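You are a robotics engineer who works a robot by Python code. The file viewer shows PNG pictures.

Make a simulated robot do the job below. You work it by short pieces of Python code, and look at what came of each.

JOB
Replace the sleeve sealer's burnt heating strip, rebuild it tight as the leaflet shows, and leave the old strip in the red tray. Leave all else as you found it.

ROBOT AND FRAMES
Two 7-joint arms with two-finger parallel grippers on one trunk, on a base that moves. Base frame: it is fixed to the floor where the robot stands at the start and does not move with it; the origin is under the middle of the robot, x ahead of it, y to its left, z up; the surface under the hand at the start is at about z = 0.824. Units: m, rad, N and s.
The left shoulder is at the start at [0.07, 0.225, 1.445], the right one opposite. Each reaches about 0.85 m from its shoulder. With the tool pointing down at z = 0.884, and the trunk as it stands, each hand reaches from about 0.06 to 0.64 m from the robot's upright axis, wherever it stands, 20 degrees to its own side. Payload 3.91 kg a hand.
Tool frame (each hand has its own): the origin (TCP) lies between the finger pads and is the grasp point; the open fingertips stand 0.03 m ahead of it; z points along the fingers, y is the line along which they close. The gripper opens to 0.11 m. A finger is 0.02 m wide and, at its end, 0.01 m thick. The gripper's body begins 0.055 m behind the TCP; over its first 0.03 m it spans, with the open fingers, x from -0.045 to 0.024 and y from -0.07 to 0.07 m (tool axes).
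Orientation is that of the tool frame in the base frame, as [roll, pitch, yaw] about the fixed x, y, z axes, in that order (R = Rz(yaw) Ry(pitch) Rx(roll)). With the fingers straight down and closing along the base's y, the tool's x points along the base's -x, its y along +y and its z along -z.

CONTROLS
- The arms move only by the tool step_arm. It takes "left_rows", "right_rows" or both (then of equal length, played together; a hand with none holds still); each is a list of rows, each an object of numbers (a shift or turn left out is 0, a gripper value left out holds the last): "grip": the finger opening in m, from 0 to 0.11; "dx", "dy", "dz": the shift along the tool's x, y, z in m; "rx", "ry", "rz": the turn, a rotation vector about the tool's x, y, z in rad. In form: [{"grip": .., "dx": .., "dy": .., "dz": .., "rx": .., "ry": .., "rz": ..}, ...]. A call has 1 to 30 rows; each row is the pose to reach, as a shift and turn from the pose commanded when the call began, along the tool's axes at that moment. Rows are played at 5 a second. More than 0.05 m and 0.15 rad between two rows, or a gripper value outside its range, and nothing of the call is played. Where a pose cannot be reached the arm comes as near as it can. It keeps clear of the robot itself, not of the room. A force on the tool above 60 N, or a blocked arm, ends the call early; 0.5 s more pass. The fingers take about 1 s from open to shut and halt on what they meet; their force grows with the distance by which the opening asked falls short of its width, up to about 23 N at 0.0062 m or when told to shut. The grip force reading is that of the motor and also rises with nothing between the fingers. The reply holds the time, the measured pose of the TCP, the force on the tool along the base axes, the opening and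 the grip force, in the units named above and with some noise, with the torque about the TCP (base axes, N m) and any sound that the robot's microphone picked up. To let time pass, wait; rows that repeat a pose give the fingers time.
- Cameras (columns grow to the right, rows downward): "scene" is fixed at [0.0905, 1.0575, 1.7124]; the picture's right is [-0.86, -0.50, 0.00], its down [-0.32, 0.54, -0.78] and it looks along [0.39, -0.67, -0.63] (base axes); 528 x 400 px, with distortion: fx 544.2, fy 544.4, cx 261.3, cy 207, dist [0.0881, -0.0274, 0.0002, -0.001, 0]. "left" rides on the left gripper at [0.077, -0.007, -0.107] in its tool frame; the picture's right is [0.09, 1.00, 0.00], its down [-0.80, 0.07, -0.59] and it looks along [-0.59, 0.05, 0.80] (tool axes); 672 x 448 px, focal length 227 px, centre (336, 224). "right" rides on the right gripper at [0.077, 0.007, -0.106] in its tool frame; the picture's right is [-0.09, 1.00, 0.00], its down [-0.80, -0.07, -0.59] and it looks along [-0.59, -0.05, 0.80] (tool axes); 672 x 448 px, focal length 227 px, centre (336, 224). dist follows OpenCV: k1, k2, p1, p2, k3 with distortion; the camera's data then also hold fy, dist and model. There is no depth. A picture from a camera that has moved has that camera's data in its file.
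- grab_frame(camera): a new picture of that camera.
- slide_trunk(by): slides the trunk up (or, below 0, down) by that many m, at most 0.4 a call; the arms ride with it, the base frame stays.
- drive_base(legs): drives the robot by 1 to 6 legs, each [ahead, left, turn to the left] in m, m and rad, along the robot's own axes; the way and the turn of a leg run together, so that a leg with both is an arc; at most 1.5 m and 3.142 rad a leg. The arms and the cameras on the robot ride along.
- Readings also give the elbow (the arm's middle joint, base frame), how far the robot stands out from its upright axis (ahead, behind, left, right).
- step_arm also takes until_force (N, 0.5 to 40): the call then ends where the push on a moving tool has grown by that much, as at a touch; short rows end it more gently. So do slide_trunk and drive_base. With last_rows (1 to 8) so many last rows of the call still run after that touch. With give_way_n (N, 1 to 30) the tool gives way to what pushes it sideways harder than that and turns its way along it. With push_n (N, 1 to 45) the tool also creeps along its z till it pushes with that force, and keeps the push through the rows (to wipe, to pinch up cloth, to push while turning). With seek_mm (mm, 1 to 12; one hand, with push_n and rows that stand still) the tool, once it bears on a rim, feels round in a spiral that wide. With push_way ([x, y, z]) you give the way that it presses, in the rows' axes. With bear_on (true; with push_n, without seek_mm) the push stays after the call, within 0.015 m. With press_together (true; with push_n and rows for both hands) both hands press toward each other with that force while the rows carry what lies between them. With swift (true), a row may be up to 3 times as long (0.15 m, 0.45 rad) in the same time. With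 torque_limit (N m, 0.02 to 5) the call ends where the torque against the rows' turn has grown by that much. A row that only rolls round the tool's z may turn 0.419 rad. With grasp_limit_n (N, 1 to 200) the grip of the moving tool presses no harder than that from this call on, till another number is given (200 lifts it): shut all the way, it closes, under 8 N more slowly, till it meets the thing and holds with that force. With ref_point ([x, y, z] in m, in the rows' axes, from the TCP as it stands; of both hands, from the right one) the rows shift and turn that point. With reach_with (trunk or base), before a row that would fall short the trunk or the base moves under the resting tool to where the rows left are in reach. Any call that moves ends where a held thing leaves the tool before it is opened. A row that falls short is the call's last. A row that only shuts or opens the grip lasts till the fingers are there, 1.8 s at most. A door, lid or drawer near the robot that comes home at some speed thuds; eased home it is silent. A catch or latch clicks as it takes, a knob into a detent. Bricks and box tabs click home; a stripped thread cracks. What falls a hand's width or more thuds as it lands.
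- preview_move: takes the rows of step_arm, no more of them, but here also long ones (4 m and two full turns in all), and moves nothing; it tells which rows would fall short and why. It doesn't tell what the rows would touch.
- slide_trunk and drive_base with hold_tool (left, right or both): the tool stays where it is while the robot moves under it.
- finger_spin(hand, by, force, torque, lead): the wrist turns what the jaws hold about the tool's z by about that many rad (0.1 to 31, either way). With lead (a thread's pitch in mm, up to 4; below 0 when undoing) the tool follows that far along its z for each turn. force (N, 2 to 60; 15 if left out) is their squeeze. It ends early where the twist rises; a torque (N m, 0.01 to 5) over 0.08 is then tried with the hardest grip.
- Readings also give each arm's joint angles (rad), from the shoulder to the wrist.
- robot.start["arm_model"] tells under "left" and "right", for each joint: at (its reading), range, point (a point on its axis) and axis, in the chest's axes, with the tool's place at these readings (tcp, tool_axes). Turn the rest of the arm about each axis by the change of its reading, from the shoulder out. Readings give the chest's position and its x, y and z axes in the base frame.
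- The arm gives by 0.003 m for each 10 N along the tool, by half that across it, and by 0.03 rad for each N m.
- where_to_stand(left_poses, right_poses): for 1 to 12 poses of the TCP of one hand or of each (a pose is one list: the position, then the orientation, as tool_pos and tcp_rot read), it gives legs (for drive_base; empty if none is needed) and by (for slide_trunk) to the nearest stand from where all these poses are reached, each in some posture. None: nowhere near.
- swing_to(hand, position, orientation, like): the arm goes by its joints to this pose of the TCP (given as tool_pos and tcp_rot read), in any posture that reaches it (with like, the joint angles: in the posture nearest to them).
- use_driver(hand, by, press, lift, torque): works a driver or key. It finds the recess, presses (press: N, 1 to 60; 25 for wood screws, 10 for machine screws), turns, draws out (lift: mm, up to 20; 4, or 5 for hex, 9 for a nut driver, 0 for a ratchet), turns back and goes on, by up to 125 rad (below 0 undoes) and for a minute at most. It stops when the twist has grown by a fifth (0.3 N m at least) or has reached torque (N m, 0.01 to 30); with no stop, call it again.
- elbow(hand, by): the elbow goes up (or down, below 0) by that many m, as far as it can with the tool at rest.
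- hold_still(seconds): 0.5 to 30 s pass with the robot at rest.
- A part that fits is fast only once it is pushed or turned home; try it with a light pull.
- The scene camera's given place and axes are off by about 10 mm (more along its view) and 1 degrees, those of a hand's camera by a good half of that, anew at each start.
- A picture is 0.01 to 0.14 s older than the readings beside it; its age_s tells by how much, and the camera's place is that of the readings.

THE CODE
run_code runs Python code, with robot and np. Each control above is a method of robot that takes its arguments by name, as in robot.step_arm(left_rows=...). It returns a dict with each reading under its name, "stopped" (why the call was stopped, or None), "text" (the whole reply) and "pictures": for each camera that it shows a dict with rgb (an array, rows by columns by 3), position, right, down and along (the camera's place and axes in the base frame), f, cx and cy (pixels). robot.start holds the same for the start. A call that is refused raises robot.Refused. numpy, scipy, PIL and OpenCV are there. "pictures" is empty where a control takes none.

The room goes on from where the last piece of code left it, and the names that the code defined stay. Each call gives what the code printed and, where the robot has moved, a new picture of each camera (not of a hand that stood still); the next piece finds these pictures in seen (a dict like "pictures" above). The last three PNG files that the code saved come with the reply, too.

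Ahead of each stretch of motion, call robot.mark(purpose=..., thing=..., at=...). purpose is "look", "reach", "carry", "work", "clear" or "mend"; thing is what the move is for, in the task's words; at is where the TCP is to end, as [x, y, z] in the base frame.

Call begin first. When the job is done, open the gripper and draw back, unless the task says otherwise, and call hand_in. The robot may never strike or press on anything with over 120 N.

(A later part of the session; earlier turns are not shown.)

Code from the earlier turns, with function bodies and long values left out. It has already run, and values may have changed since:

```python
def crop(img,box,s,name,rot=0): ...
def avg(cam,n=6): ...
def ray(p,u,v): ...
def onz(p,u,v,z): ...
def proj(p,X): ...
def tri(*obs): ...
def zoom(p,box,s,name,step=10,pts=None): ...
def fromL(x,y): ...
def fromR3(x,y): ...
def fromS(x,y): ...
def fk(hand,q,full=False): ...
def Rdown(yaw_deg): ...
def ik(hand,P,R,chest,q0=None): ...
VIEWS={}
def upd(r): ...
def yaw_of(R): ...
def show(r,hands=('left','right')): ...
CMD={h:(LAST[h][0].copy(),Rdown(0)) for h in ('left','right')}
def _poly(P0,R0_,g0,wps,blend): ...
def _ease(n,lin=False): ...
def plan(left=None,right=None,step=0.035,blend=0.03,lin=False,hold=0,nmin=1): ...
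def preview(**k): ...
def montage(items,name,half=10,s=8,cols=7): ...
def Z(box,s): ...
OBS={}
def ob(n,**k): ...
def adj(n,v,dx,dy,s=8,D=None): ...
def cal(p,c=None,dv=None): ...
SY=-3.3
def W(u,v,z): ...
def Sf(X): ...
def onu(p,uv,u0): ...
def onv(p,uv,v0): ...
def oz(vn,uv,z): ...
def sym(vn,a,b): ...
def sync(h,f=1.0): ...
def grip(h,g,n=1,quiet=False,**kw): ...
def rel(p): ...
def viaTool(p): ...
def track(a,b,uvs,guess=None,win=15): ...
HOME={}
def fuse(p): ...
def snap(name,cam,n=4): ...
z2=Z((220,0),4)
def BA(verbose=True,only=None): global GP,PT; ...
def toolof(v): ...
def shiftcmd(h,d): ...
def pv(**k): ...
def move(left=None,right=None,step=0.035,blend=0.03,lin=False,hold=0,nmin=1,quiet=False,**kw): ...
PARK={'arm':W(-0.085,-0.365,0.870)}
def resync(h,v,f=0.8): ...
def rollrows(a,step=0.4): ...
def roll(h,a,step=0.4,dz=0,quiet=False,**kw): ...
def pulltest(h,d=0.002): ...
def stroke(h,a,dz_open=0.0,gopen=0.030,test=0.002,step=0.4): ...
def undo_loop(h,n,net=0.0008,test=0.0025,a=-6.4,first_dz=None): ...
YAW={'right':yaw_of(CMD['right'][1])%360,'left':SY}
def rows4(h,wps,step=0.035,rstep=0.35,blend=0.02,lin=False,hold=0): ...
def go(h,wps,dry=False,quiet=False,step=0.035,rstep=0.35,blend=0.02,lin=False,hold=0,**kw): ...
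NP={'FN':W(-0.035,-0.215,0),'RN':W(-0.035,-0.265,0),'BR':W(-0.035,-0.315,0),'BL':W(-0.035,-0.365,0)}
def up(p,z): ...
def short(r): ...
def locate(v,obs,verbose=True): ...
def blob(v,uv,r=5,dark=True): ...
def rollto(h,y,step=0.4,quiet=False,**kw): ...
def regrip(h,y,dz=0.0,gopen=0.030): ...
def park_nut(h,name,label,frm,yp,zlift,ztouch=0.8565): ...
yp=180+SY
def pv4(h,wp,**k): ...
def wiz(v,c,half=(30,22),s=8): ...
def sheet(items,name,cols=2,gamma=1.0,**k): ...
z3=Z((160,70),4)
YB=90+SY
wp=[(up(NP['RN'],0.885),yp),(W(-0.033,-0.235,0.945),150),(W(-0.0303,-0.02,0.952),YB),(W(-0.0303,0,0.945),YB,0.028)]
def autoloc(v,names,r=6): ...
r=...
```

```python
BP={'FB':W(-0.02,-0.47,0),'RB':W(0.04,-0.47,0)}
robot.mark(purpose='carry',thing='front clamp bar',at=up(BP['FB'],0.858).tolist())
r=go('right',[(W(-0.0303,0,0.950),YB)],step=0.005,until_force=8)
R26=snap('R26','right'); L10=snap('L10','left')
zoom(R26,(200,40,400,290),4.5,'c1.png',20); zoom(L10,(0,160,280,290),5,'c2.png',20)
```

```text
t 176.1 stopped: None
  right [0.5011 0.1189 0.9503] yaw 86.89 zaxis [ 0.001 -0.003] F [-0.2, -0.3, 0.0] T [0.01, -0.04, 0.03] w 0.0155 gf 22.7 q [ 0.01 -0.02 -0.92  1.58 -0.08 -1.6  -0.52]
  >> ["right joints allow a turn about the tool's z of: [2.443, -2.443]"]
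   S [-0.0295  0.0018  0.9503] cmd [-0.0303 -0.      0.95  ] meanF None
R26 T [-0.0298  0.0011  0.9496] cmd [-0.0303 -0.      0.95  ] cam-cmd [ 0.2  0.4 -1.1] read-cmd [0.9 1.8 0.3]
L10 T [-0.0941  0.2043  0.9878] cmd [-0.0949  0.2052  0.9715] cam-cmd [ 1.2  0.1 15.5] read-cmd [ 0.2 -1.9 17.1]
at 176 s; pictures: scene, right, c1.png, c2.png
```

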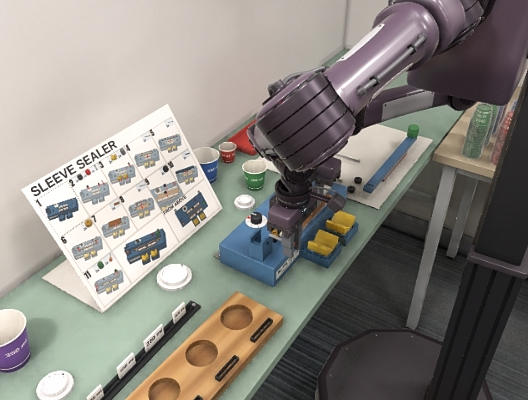

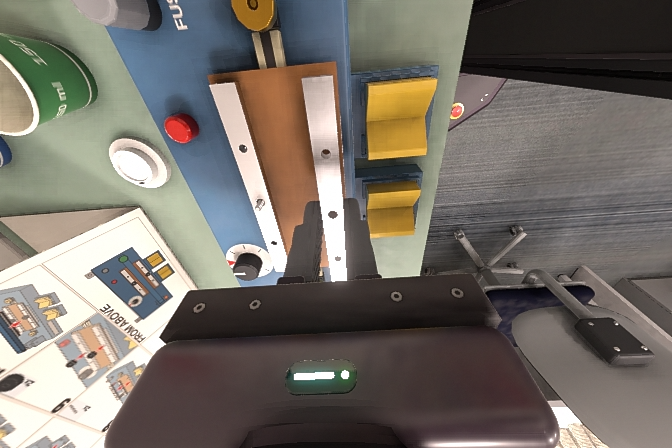

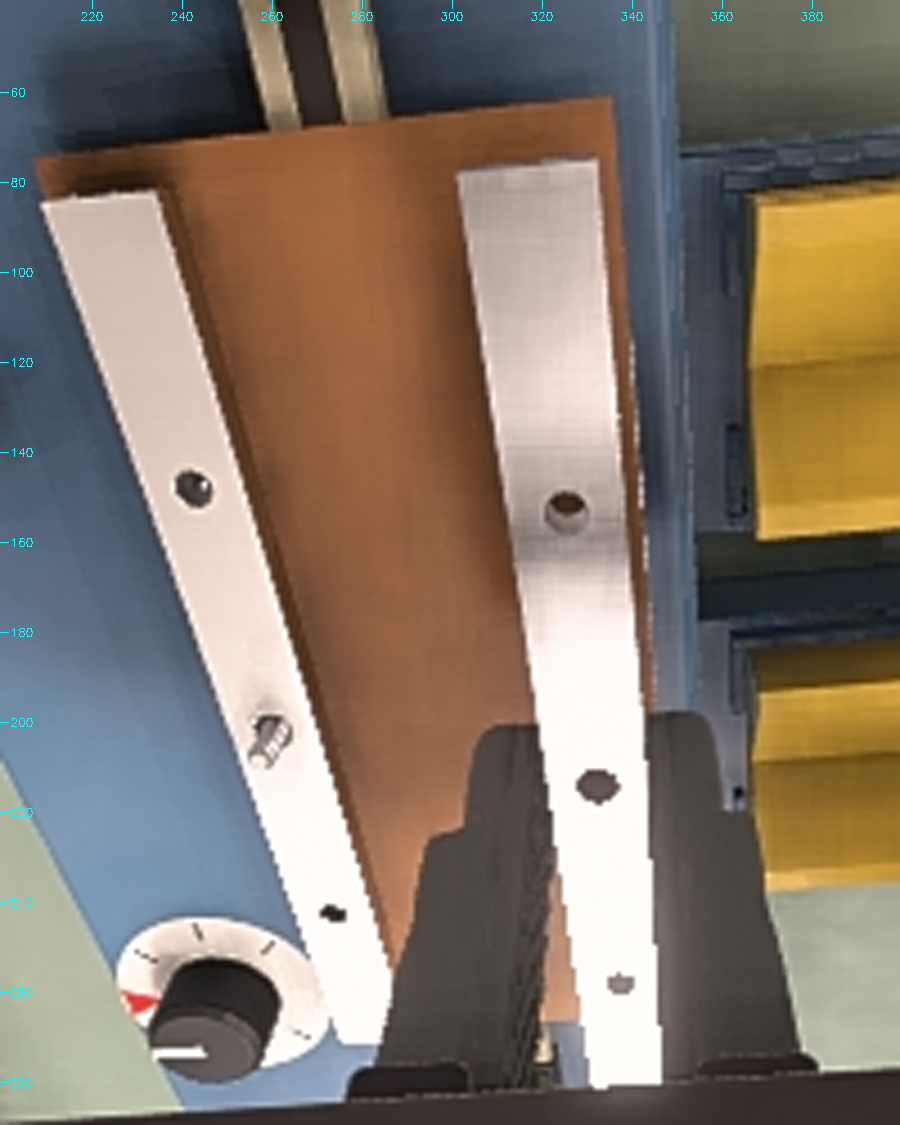

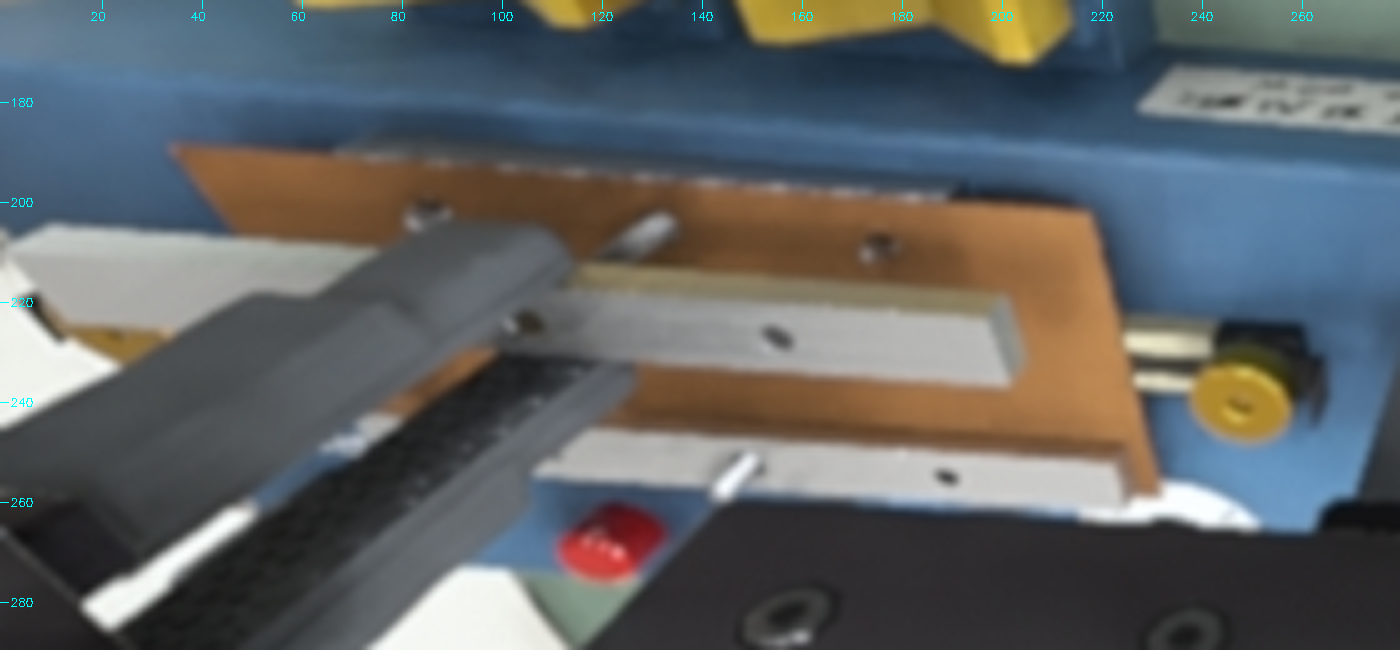

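```python
def lay(h,wp,p,z,y,**k):
    r=go(h,wp+[(up(p,z+0.045),y),(up(p,z+0.007),y)],**k)
    if r is None or r['stopped'] or short(r): print('CHECK'); return None
    return go(h,[(up(p,z-0.006),y)],step=0.0025,rstep=0.1,lin=True,until_force=2.5)
r=lay('right',[(W(-0.03,-0.05,0.955),YB),(W(-0.022,-0.30,0.95),YB)],BP['FB'],0.858,YB,blend=0.04)
R27=snap('R27','right')
```

```text
t 180.2 stopped: None
  right [ 0.4859 -0.3534  0.8672] yaw 86.89 zaxis [ 0.001 -0.003] F [-0.4, -0.2, -1.1] T [0.0, 0.01, 0.01] w 0.0155 gf 22.7 q [-0.31 -0.09  0.6   1.66 -0.45 -1.32 -1.68]
  >> ["right joints allow a turn about the tool's z of: [0.873, -2.967]"]
   S [-0.0175 -0.4706  0.8672] cmd [-0.02  -0.47   0.865] meanF None
t 181.9 stopped: stopped in row 6 (right hand): the force on the tool changed by as much as was asked; the commanded pose now lies on the row's line, as far along as the tool got
  right [ 0.4874 -0.3545  0.8574] yaw 86.89 zaxis [ 0.001 -0.003] F [0.1, 0.7, -1.2] T [0.0, 0.0, -0.03] w 0.0155 gf 23.1 q [-0.31 -0.07  0.59  1.62 -0.44 -1.3  -1.68]
  >> ["right joints allow a turn about the tool's z of: [0.873, -2.967]", "stopped in row 6 (right hand): the force on the tool changed by as much as was asked; the commanded pose now lies on the row's line, as far along as the tool got"]
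   S [-0.0159 -0.4716  0.8574] cmd [-0.02   -0.47    0.8574] meanF None
R27 T [-0.0163 -0.4715  0.8571] cmd [-0.02   -0.47    0.8574] cam-cmd [ 3.3 -1.7 -0.6] read-cmd [ 4.  -1.8  0. ]
at 182 s; pictures: scene, right
```

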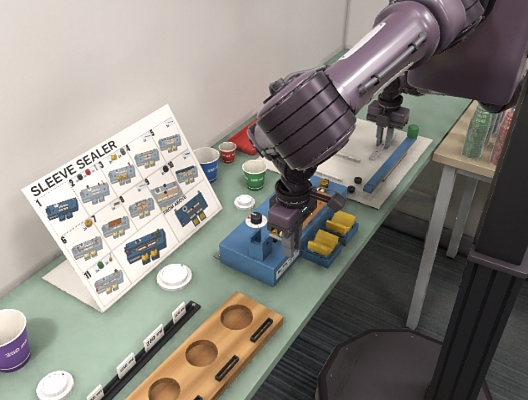

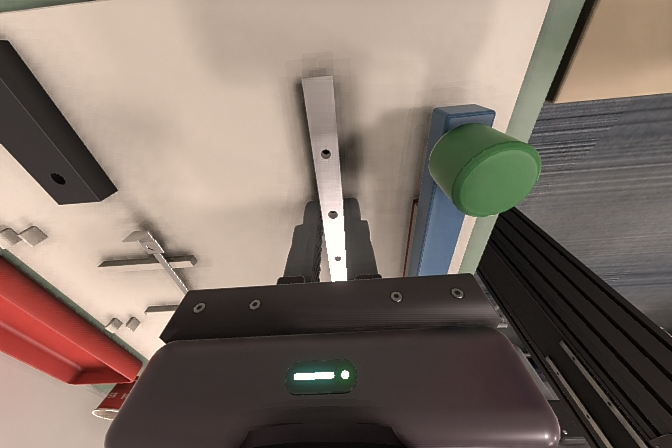

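```python
robot.mark(purpose='clear',thing='front clamp bar',at=up(BP['FB'],0.89).tolist())
r=grip('right',0.026,quiet=True); R28=snap('R28','right'); PARK['FB']=R28['T'][0]
resync('right','R28',0.5)
p=CMD['right'][0]
robot.mark(purpose='reach',thing='rear clamp bar',at=W(0.0301,0,0.923).tolist())
r=go('right',[(up(p,0.89),YB),(W(0.0,-0.30,0.945),YB),(W(0.015,-0.12,0.957),YB),(W(0.0301,-0.01,0.952),YB),(W(0.0301,0,0.945),YB)],blend=0.03)
R29=snap('R29','right')
```

```text
R28 T [-0.0166 -0.4703  0.8583] cmd [-0.02   -0.47    0.8574] cam-cmd [ 3.  -0.8  0.9] read-cmd [ 3.8 -0.1  0.8]
t 187.7 stopped: None
  right [0.558  0.1164 0.9456] yaw 86.89 zaxis [-0.001 -0.005] F [-0.2, 0.3, 1.0] T [-0.04, -0.02, -0.02] w 0.0255 gf 0.1 q [ 0.1  -0.1  -0.81  1.44 -0.08 -1.58 -0.63]
  >> ["right joints allow a turn about the tool's z of: [1.047, -1.745]"]
   S [0.0275 0.0026 0.9456] cmd [0.0301 0.     0.945 ] meanF None
R29 T [0.0273 0.0021 0.945 ] cmd [0.0301 0.     0.945 ] cam-cmd [-2.8  1.8 -0.5] read-cmd [-2.5  2.8  0.6]
at 188 s; pictures: scene, right
```

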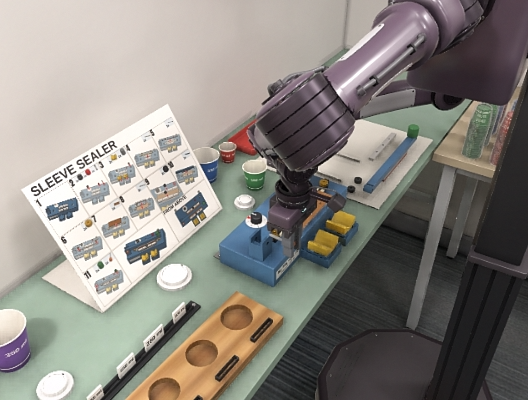

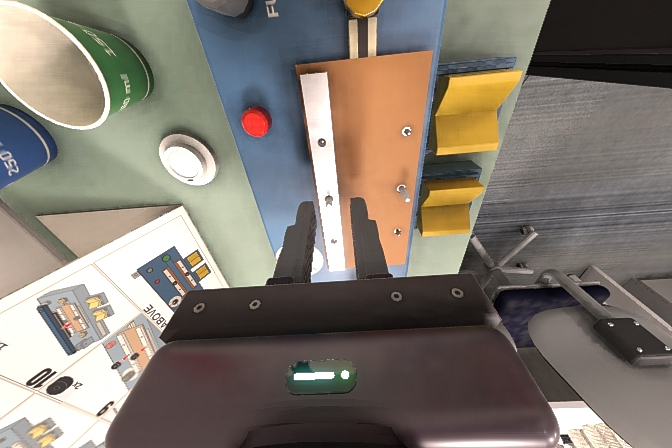

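```python
PT['cRR']=W(0.0408,-0.0901,0.8907);PT['cFR']=W(-0.0415,-0.0901,0.8907)
P,R=locate('R29',[(n,blob('R29',proj(cal('R29'),PT[n]),6)) for n in ('RHL','RHR')]+[('cRR',(295.3,64.3)),('cFR',(432.7,50.5))])
def syncyaw(h,d): YAW[h]+=d; CMD[h]=(CMD[h][0],Rdown(YAW[h]))
resync('right','R29',0.9); syncyaw('right',0.2)
r=go('right',[(W(0.0301,0,0.938),YB),(W(0.0301,0,0.923),YB)],step=0.007,blend=0.004,until_force=4)
if not r['stopped']: r=grip('right',0.0)
R30=snap('R30','right'); autoloc('R30',['RHL','RHR']); HOME['RB']=toolof('R30')
zoom(R29,(280,40,450,280),5,'c1.png',20)
```

```text
R29 located [0.0264 0.0007 0.9456] yaw 87.08 z [-0.001  -0.0032] res [ 0.2  0.2  0.1  0.4  0.2  0.  -0.4 -0.6]
t 190.1 stopped: None
  right [0.5615 0.1148 0.9228] yaw 86.89 zaxis [-0.001 -0.005] F [0.6, 0.5, 0.2] T [0.06, -0.01, -0.02] w 0.0255 gf 0.1 q [ 0.11 -0.1  -0.8   1.36 -0.08 -1.51 -0.64]
  >> ["right joints allow a turn about the tool's z of: [0.524, -4.712]"]
   S [0.0311 0.0012 0.9228] cmd [0.0301 0.     0.923 ] meanF None
t 190.8 stopped: None
  right [0.5612 0.115  0.9234] yaw 87.01 zaxis [-0.003 -0.003] F [-0.9, 0.1, 0.6] T [0.06, 0.04, 0.03] w 0.0158 gf 23.1 q [ 0.11 -0.11 -0.8   1.36 -0.08 -1.52 -0.64]
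  >> ["right joints allow a turn about the tool's z of: [0.524, -4.712]"]
R30 T [0.0306 0.0011 0.9231] cmd [0.0301 0.     0.923 ] cam-cmd [ 0.5  0.8 -0.1] read-cmd [0.7 1.4 0.4]
R30 located [0.0302 0.0006 0.9228] yaw 87.05 z [-0.0031 -0.0025] res [ 0.4 -0.1 -0.2  0. ]
at 191 s; pictures: scene, right, c1.png
```

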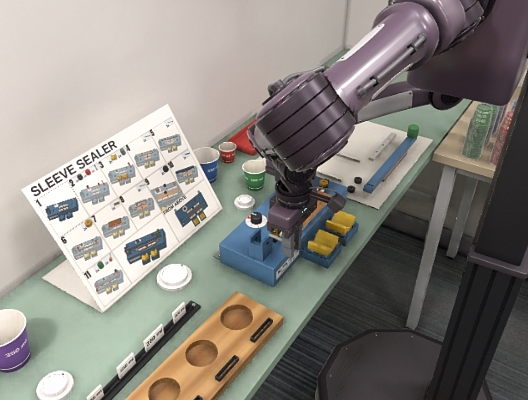

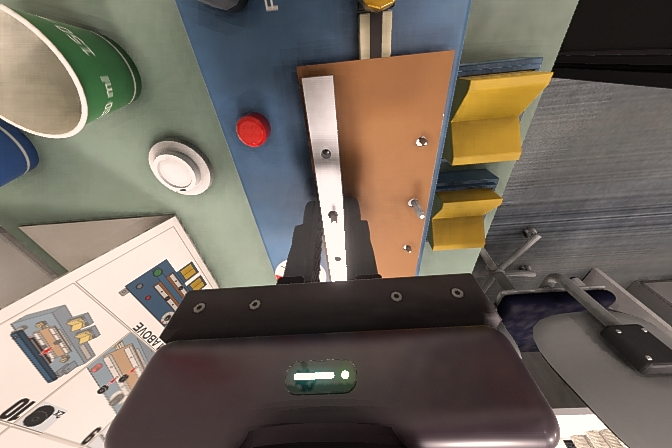

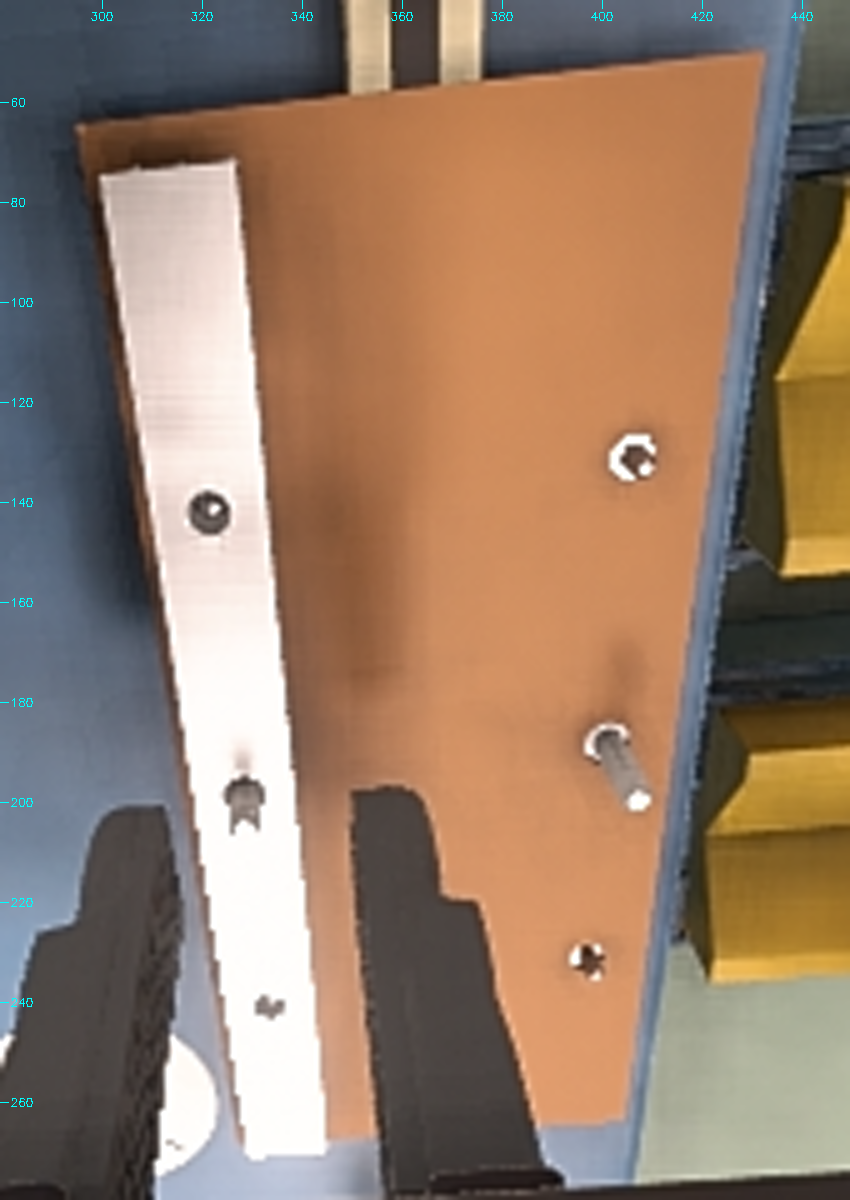

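```python
robot.mark(purpose='carry',thing='rear clamp bar',at=up(BP['RB'],0.858).tolist())
r=go('right',[(W(0.0301,0,0.950),YB)],step=0.005,until_force=8)
R31=snap('R31','right')
if r and not r['stopped'] and not short(r) and r['right_grip_width']>0.014:
    r=lay('right',[(W(0.027,-0.05,0.955),YB),(W(0.03,-0.30,0.95),YB)],BP['RB'],0.8575,YB,blend=0.04)
    R32=snap('R32','right')
```

```text
t 193.0 stopped: None
  right [0.5628 0.1141 0.9504] yaw 87.01 zaxis [-0.001 -0.003] F [0.4, 0.0, 0.5] T [0.01, 0.03, 0.02] w 0.0158 gf 23.0 q [ 0.1  -0.1  -0.79  1.44 -0.09 -1.59 -0.64]
  >> ["right joints allow a turn about the tool's z of: [1.047, -1.396]"]
   S [0.0324 0.0006 0.9504] cmd [0.0301 0.     0.95  ] meanF None
R31 T [0.0318 0.0001 0.9496] cmd [0.0301 0.     0.95  ] cam-cmd [ 1.1 -0.4 -1.3] read-cmd [2.3 0.5 0.4]
t 197.0 stopped: None
  right [ 0.5483 -0.3564  0.8642] yaw 87.01 zaxis [-0.001 -0.003] F [-0.5, -0.8, -1.0] T [-0.01, -0.01, -0.02] w 0.0158 gf 23.6 q [-0.16  0.01  0.52  1.51 -0.4  -1.35 -1.64]
  >> ["right joints allow a turn about the tool's z of: [2.094, -2.967]"]
   S [ 0.045  -0.47    0.8642] cmd [ 0.04   -0.47    0.8645] meanF None
t 198.7 stopped: stopped in row 6 (right hand): the force on the tool changed by as much as was asked; the commanded pose now lies on the row's line, as far along as the tool got
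  right [ 0.5486 -0.3574  0.857 ] yaw 87.01 zaxis [-0.001 -0.003] F [-0.3, -0.4, -0.4] T [0.0, -0.03, -0.01] w 0.0158 gf 22.6 q [-0.16  0.02  0.51  1.48 -0.4  -1.32 -1.63]
  >> ["right joints allow a turn about the tool's z of: [2.094, -2.967]", "stopped in row 6 (right hand): the force on the tool changed by as much as was asked; the commanded pose now lies on the row's line, as far along as the tool got"]
   S [ 0.0454 -0.471   0.857 ] cmd [ 0.04  -0.47   0.857] meanF None
R32 T [ 0.0444 -0.4712  0.8574] cmd [ 0.04  -0.47   0.857] cam-cmd [ 3.4 -1.6  0.7] read-cmd [ 5.3 -1.3  0. ]
at 199 s; pictures: scene, right
```

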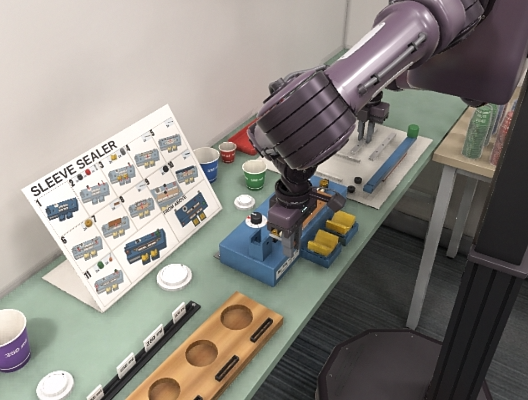

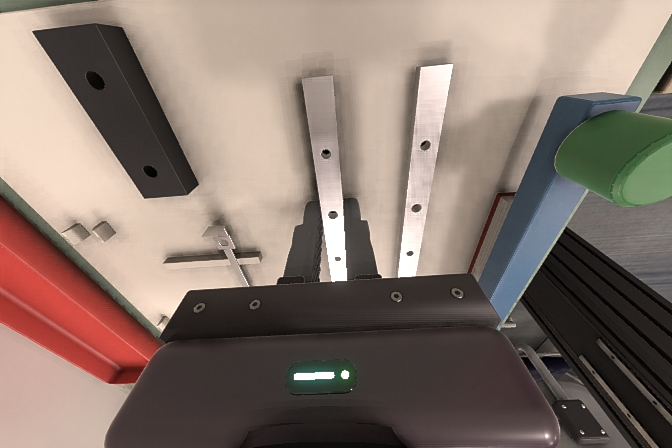

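```python
print('ledge',[Sf(onz(cal('L10'),*uv,0.889)) for uv in ((68,189.5),(189,199))], oz('R26',(339.5,114),0.889))
robot.mark(purpose='clear',thing='rear clamp bar',at=up(BP['RB'],0.89).tolist())
r=grip('right',0.026,quiet=True); R33=snap('R33','right'); PARK['RB']=R33['T'][0]
resync('right','R33',0.9); syncyaw('right',0.3)
p=CMD['right'][0]; YC=-90+SY
robot.mark(purpose='reach',thing='brown cover sheet',at=W(-0.0003,-0.077,0.9155).tolist())
r=go('right',[(up(p,0.885),YAW['right']),(W(0.03,-0.36,0.93),20,0.04),(W(0.0,-0.2,0.96),-70,0.09),(W(-0.0003,-0.085,0.957),YC,0.096),(W(-0.0003,-0.077,0.94),YC)],blend=0.025,rstep=0.3)
R34=snap('R34','right')
```

```text
ledge [array([-0.0415, -0.0586,  0.889 ]), array([-0.0409,  0.0598,  0.889 ])] [-0.0402 -0.0585  0.889 ]
R33 T [ 0.0434 -0.4707  0.8581] cmd [ 0.04  -0.47   0.857] cam-cmd [ 2.6 -1.   1.2] read-cmd [ 4.  -0.7  1.1]
t 203.6 stopped: None
  right [0.5256 0.0399 0.9405] yaw -93.20 zaxis [ 0.003 -0.   ] F [-0.1, 0.2, -0.2] T [0.0, -0.02, 0.0] w 0.096 gf 0.0 q [ 0.02 -0.   -0.95  1.56  1.2  -1.58  1.38]
  >> ["right joints allow a turn about the tool's z of: [1.745, -6.283]"]
   S [-0.0005 -0.0756  0.9405] cmd [-0.0003 -0.077   0.94  ] meanF None
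R34 T [-0.0015 -0.0767  0.9398] cmd [-0.0003 -0.077   0.94  ] cam-cmd [-2.2 -0.6 -0.9] read-cmd [-0.1  1.4  0.5]
at 204 s; pictures: scene, right
```

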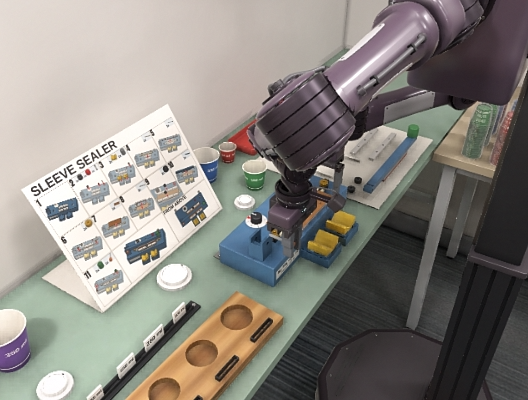

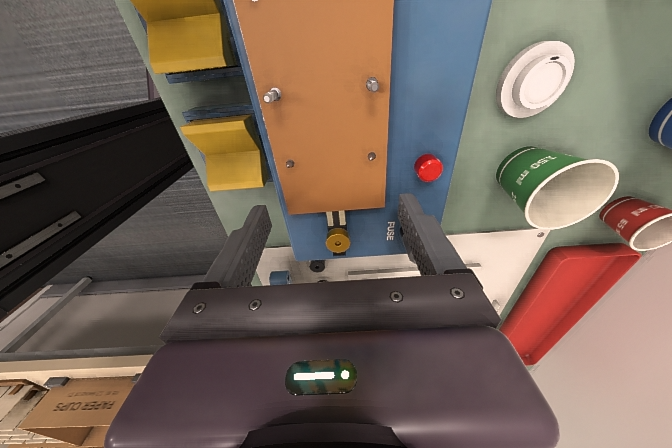

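```python
P,R=locate('R34',[('cFR',(290.0,214.0)),('cRR',(385.3,207.8)),('BR',(337.3,242.2)),('y1a',(150.5,73.5))])
resync('right','R34',0.7)
r=go('right',[(W(-0.0003,-0.077,0.9155),YC,0.092)],step=0.007,until_force=4)
if not r['stopped']: r=grip('right',0.0)
R35=snap('R35','right'); zoom(R35,(220,60,460,280),5,'c1.png',20)
```

```text
R34 located [-0.0015 -0.0774  0.9384] yaw -93.34 z [ 0.0028 -0.0048] res [-2.3  0.2 -1.3 -1.5  2.2  2.1  1.2 -0.6]
t 205.2 stopped: None
  right [0.5278 0.0393 0.9178] yaw -93.14 zaxis [-0.002 -0.003] F [0.5, 0.8, 0.1] T [0.03, -0.02, 0.04] w 0.0927 gf 0.0 q [-0.05 -0.07 -0.84  1.5   1.07 -1.47  1.4 ]
  >> ["right joints allow a turn about the tool's z of: [0.175, -6.283]"]
   S [ 0.0018 -0.0761  0.9178] cmd [-0.0003 -0.077   0.9155] meanF None
t 206.4 stopped: None
  right [0.528  0.0392 0.9175] yaw -93.25 zaxis [-0.004 -0.001] F [-0.7, -0.1, 0.6] T [0.02, 0.06, 0.01] w 0.0809 gf 23.0 q [-0.05 -0.08 -0.84  1.5   1.07 -1.47  1.4 ]
  >> ["right joints allow a turn about the tool's z of: [0.175, -6.283]"]
R35 T [ 0.0016 -0.0763  0.9169] cmd [-0.0003 -0.077   0.9155] cam-cmd [1.6 0.5 0.7] read-cmd [2.3 0.7 2. ]
at 206 s; pictures: scene, right, c1.png
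```

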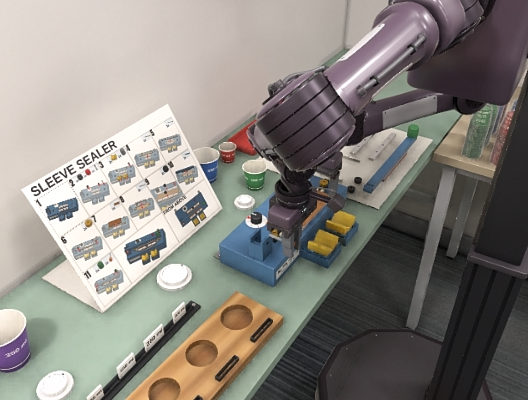

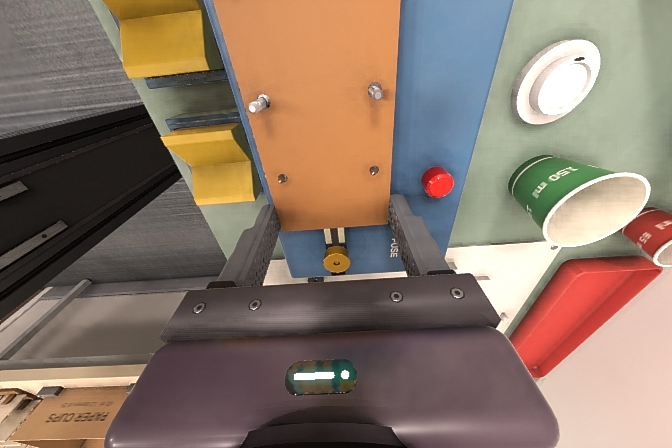

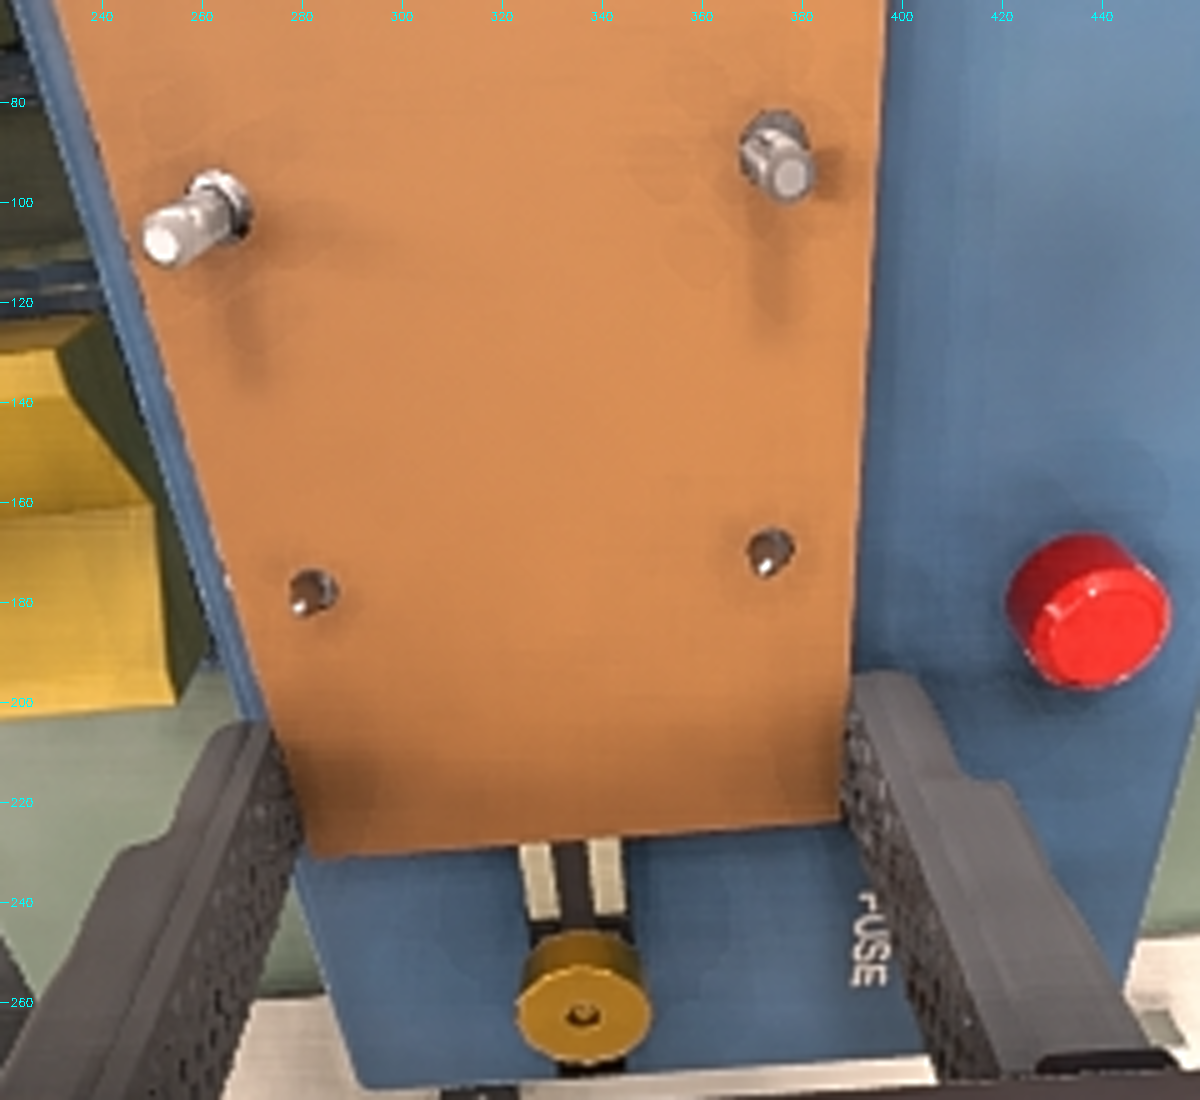

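```python
zc=Z((220,60),5)
ob('SF',R35=zc(160,243),R29=Z((280,40),5)(638,798)); ob('SR',R35=zc(790,176)); 
PT['SF']=W(-0.0303,0.0003,0.909); PT['SR']=W(0.0300,0.0003,0.909)
print(Sf(tri((cal('R35'),*zc(160,243)),(cal('R29'),*Z((280,40),5)(638,798)))[0]))
HOME['cov']=locate('R35',[('SF',zc(160,243)),('SR',zc(790,176)),('BR',zc(583,1015)),('red',zc(1097,628))])
shiftcmd('right',[0.0012,0.0005,0.001])
CP=W(0.0135,-0.515,0)
robot.mark(purpose='carry',thing='brown cover sheet',at=up(CP,0.863).tolist())
r=go('right',[(W(0.0,-0.0765,0.9215),YC),(W(0.0,-0.0765,0.945),YC)],step=0.004,blend=0.002,until_force=6)
R36=snap('R36','right'); L11=snap('L11','left'); zoom(L11,(0,160,280,290),5,'c2.png',20)
```

```text
[-0.0302 -0.0002  0.91  ]
R35 located [ 0.0012 -0.0758  0.9172] yaw -93.27 z [-0.003  -0.0055] res [ 0.5 -0.6 -0.6 -0.1  0.9  1.  -0.5  0.1]
t 209.1 stopped: None
  right [0.5271 0.0392 0.9447] yaw -93.54 zaxis [-0.002 -0.004] F [0.4, -0.7, -0.6] T [-0.03, 0.01, 0.0] w 0.0809 gf 22.8 q [ 0.04  0.02 -0.98  1.58  1.16 -1.62  1.44]
  >> ["right joints allow a turn about the tool's z of: [1.745, -6.283]"]
   S [ 0.0011 -0.0762  0.9447] cmd [ 0.     -0.0765  0.945 ] meanF None
R36 T [ 0.0009 -0.0769  0.9452] cmd [ 0.     -0.0765  0.945 ] cam-cmd [ 0.7 -1.   0.6] read-cmd [ 1.1  0.2 -0.3]
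L11 T [-0.0947  0.2055  0.9883] cmd [-0.0949  0.2052  0.9715] cam-cmd [ 1.  -0.3 16.4] read-cmd [-0.5  1.  17.2]
at 209 s; pictures: scene, right, c2.png
```

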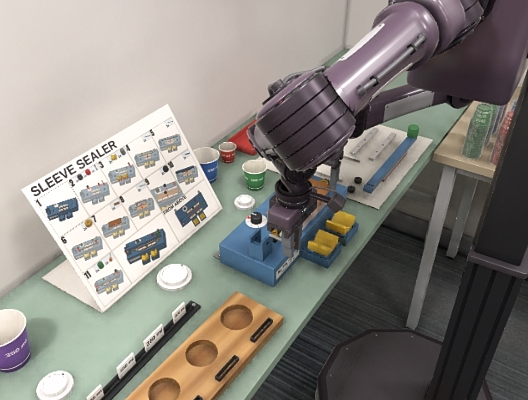

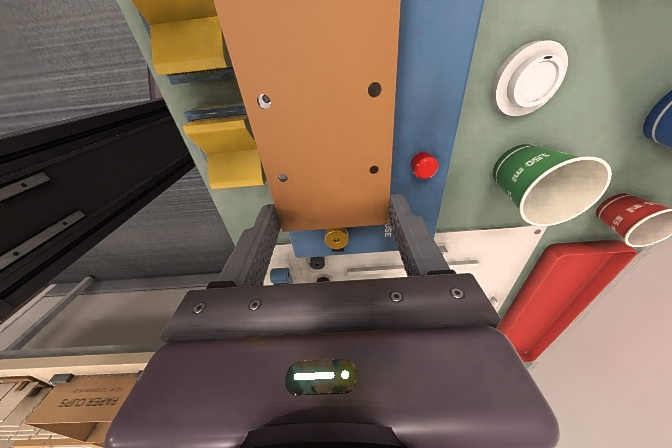

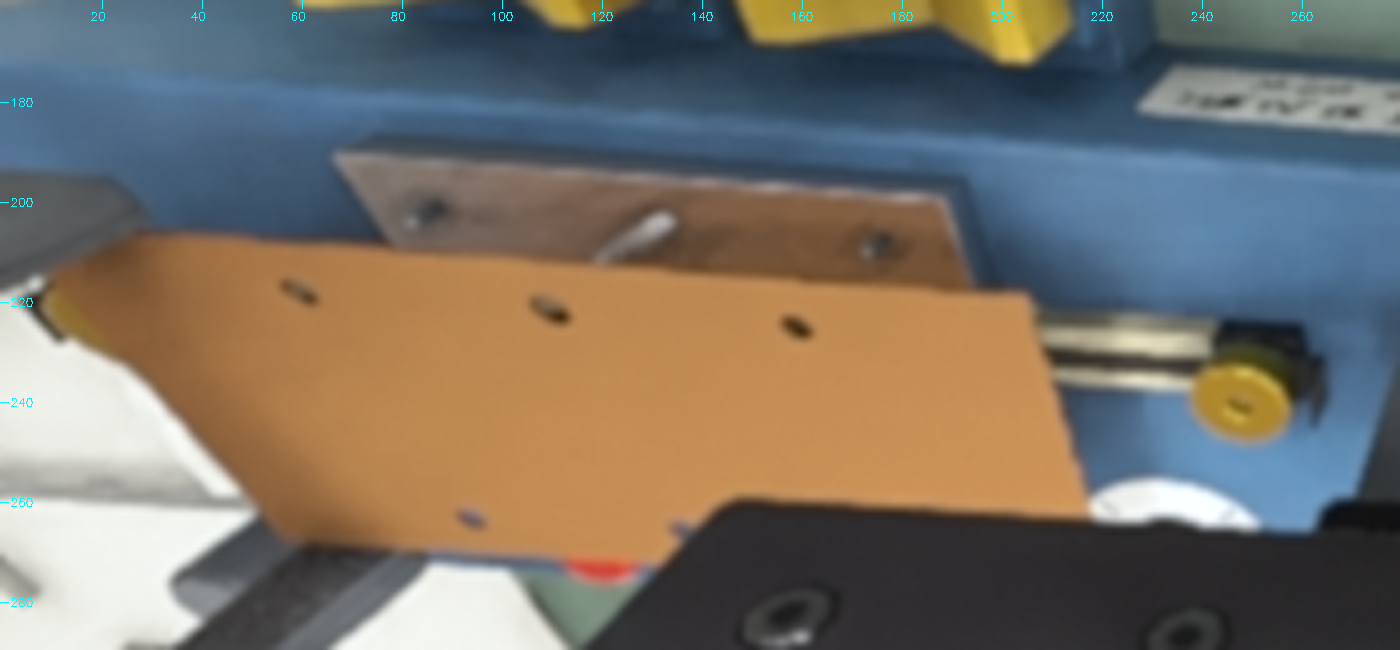

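```python
r=lay('right',[(W(-0.002,-0.11,0.951),YC),(W(0.005,-0.38,0.945),YC)],CP,0.863,YC,blend=0.04,step=0.03)
R37=snap('R37','right'); L12=snap('L12','left'); zoom(L12,(0,160,280,290),5,'c2.png',20)
crop(avg('scene')['rgb'],(320,100,440,210),9,'c3.png')
```

```text
t 213.4 stopped: None
  right [ 0.5135 -0.3997  0.8715] yaw -93.43 zaxis [-0.002 -0.004] F [0.8, -0.1, 0.0] T [-0.01, -0.03, 0.0] w 0.0809 gf 22.5 q [-0.01 -0.18  0.71  1.51  0.6  -1.34  0.32]
  >> ["right joints allow a turn about the tool's z of: [0.349, -6.109]"]
   S [ 0.0128 -0.5152  0.8715] cmd [ 0.0135 -0.515   0.87  ] meanF None
t 215.3 stopped: stopped in row 6 (right hand): the force on the tool changed by as much as was asked; the commanded pose now lies on the row's line, as far along as the tool got
  right [ 0.5142 -0.3994  0.8604] yaw -93.43 zaxis [-0.002 -0.004] F [0.1, -0.5, -0.8] T [-0.02, 0.0, 0.0] w 0.0809 gf 23.2 q [ 0.   -0.18  0.74  1.48  0.58 -1.31  0.32]
  >> ["right joints allow a turn about the tool's z of: [0.175, -6.109]", "stopped in row 6 (right hand): the force on the tool changed by as much as was asked; the commanded pose now lies on the row's line, as far along as the tool got"]
   S [ 0.0134 -0.5149  0.8604] cmd [ 0.0135 -0.515   0.8604] meanF None
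R37 T [ 0.0123 -0.515   0.8605] cmd [ 0.0135 -0.515   0.8604] cam-cmd [-2.4  0.1  0.1] read-cmd [-0.   0.1 -0. ]
L12 T [-0.0944  0.2045  0.9877] cmd [-0.0949  0.2052  0.9715] cam-cmd [ 1.2 -0.9 16.5] read-cmd [-0.4 -0.5 15.9]
at 215 s; pictures: scene, right, c2.png, c3.png
```

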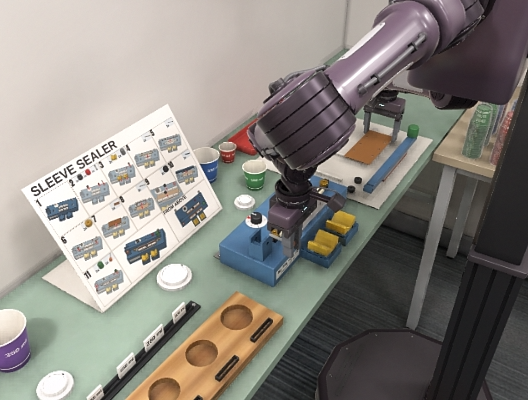

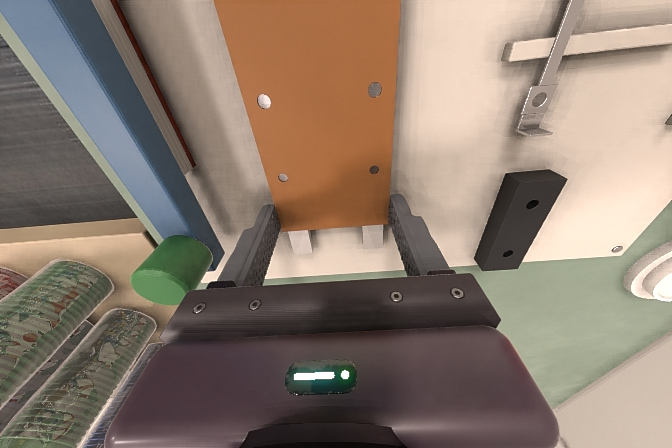

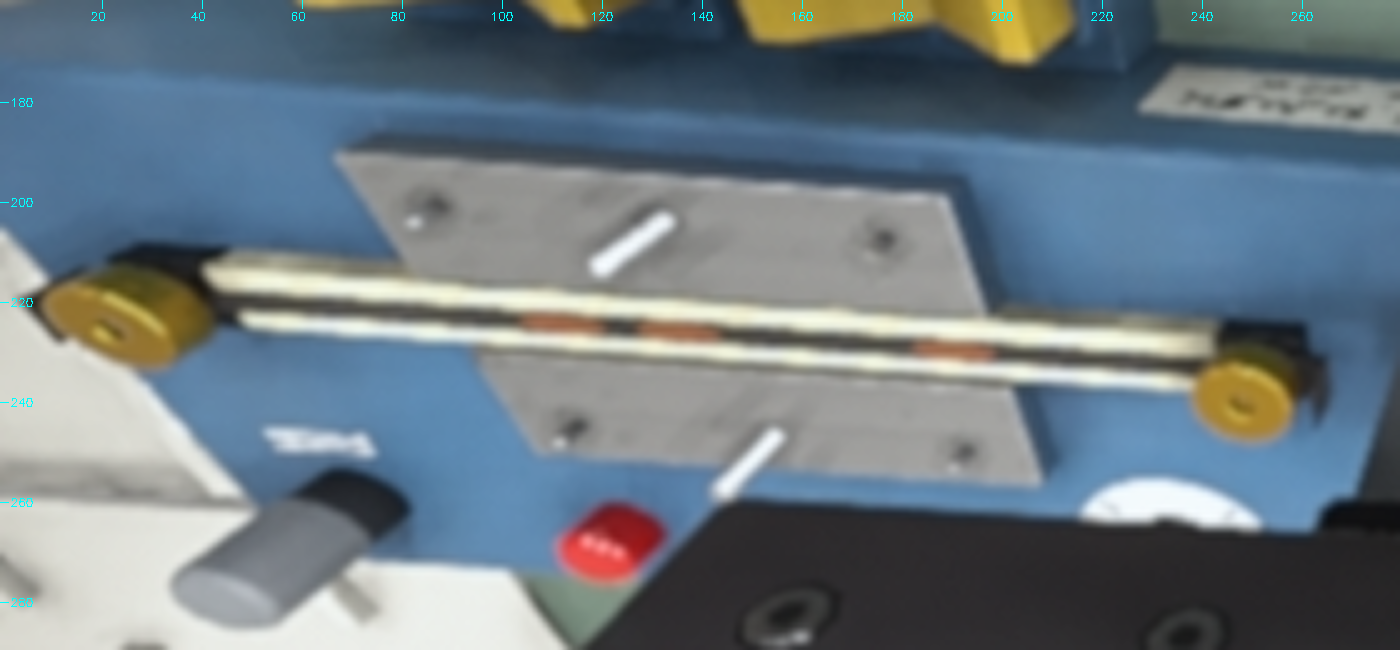

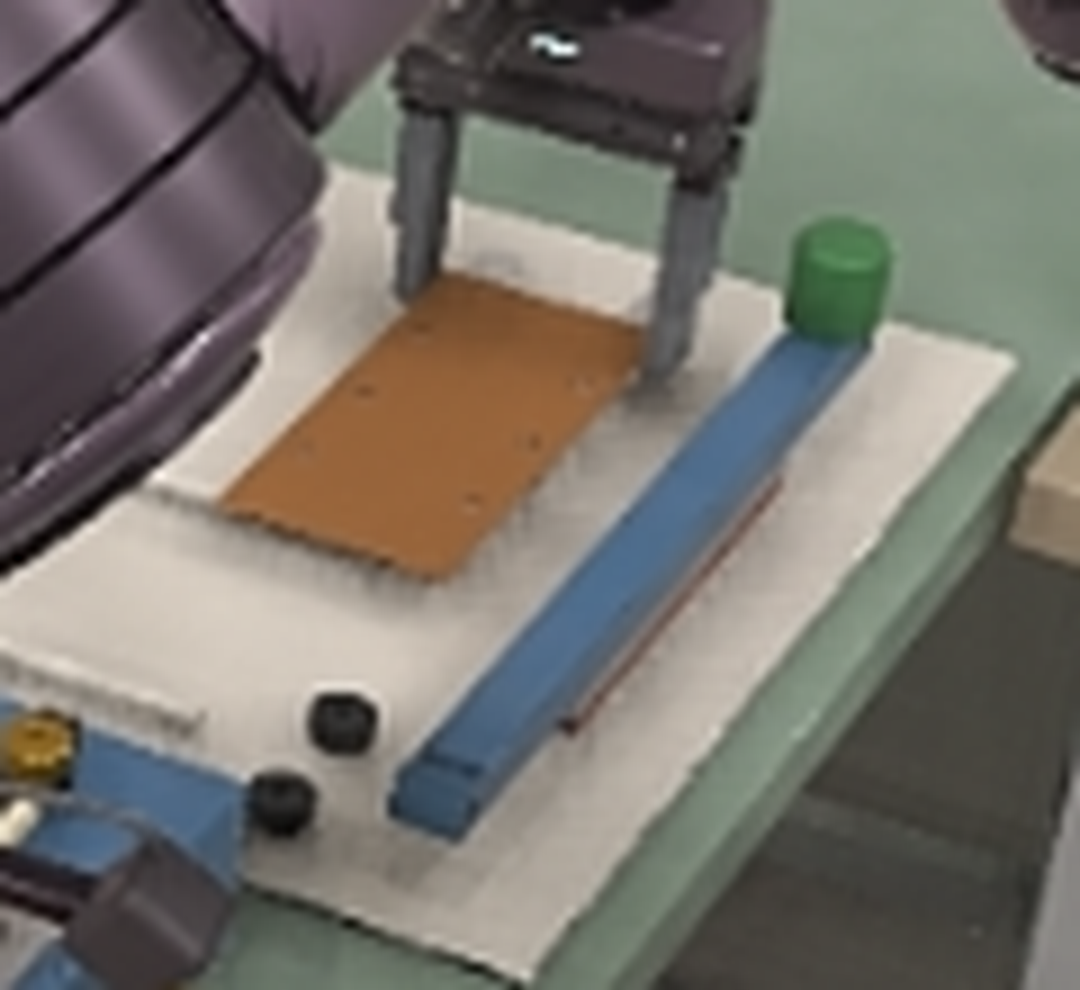

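```python
print('base top corners R35',oz('R35',zc(365,1087),0.88),oz('R35',zc(1125,1000),0.88),oz('R35',zc(235,720),0.88))
zoom(VIEWS['R37'],(490,0,620,150),8,'c1.png',10)
zoom(VIEWS['R19'],(420,170,672,380),5,'c2.png',20)
zoom(VIEWS['R11'],(480,210,672,380),6,'c3.png',20)
```

```text
base top corners R35 [-0.0476 -0.1574  0.88  ] [ 0.1    -0.1463  0.88  ] [-0.0501 -0.0704  0.88  ]
at 215 s; pictures: c1.png, c2.png, c3.png
```

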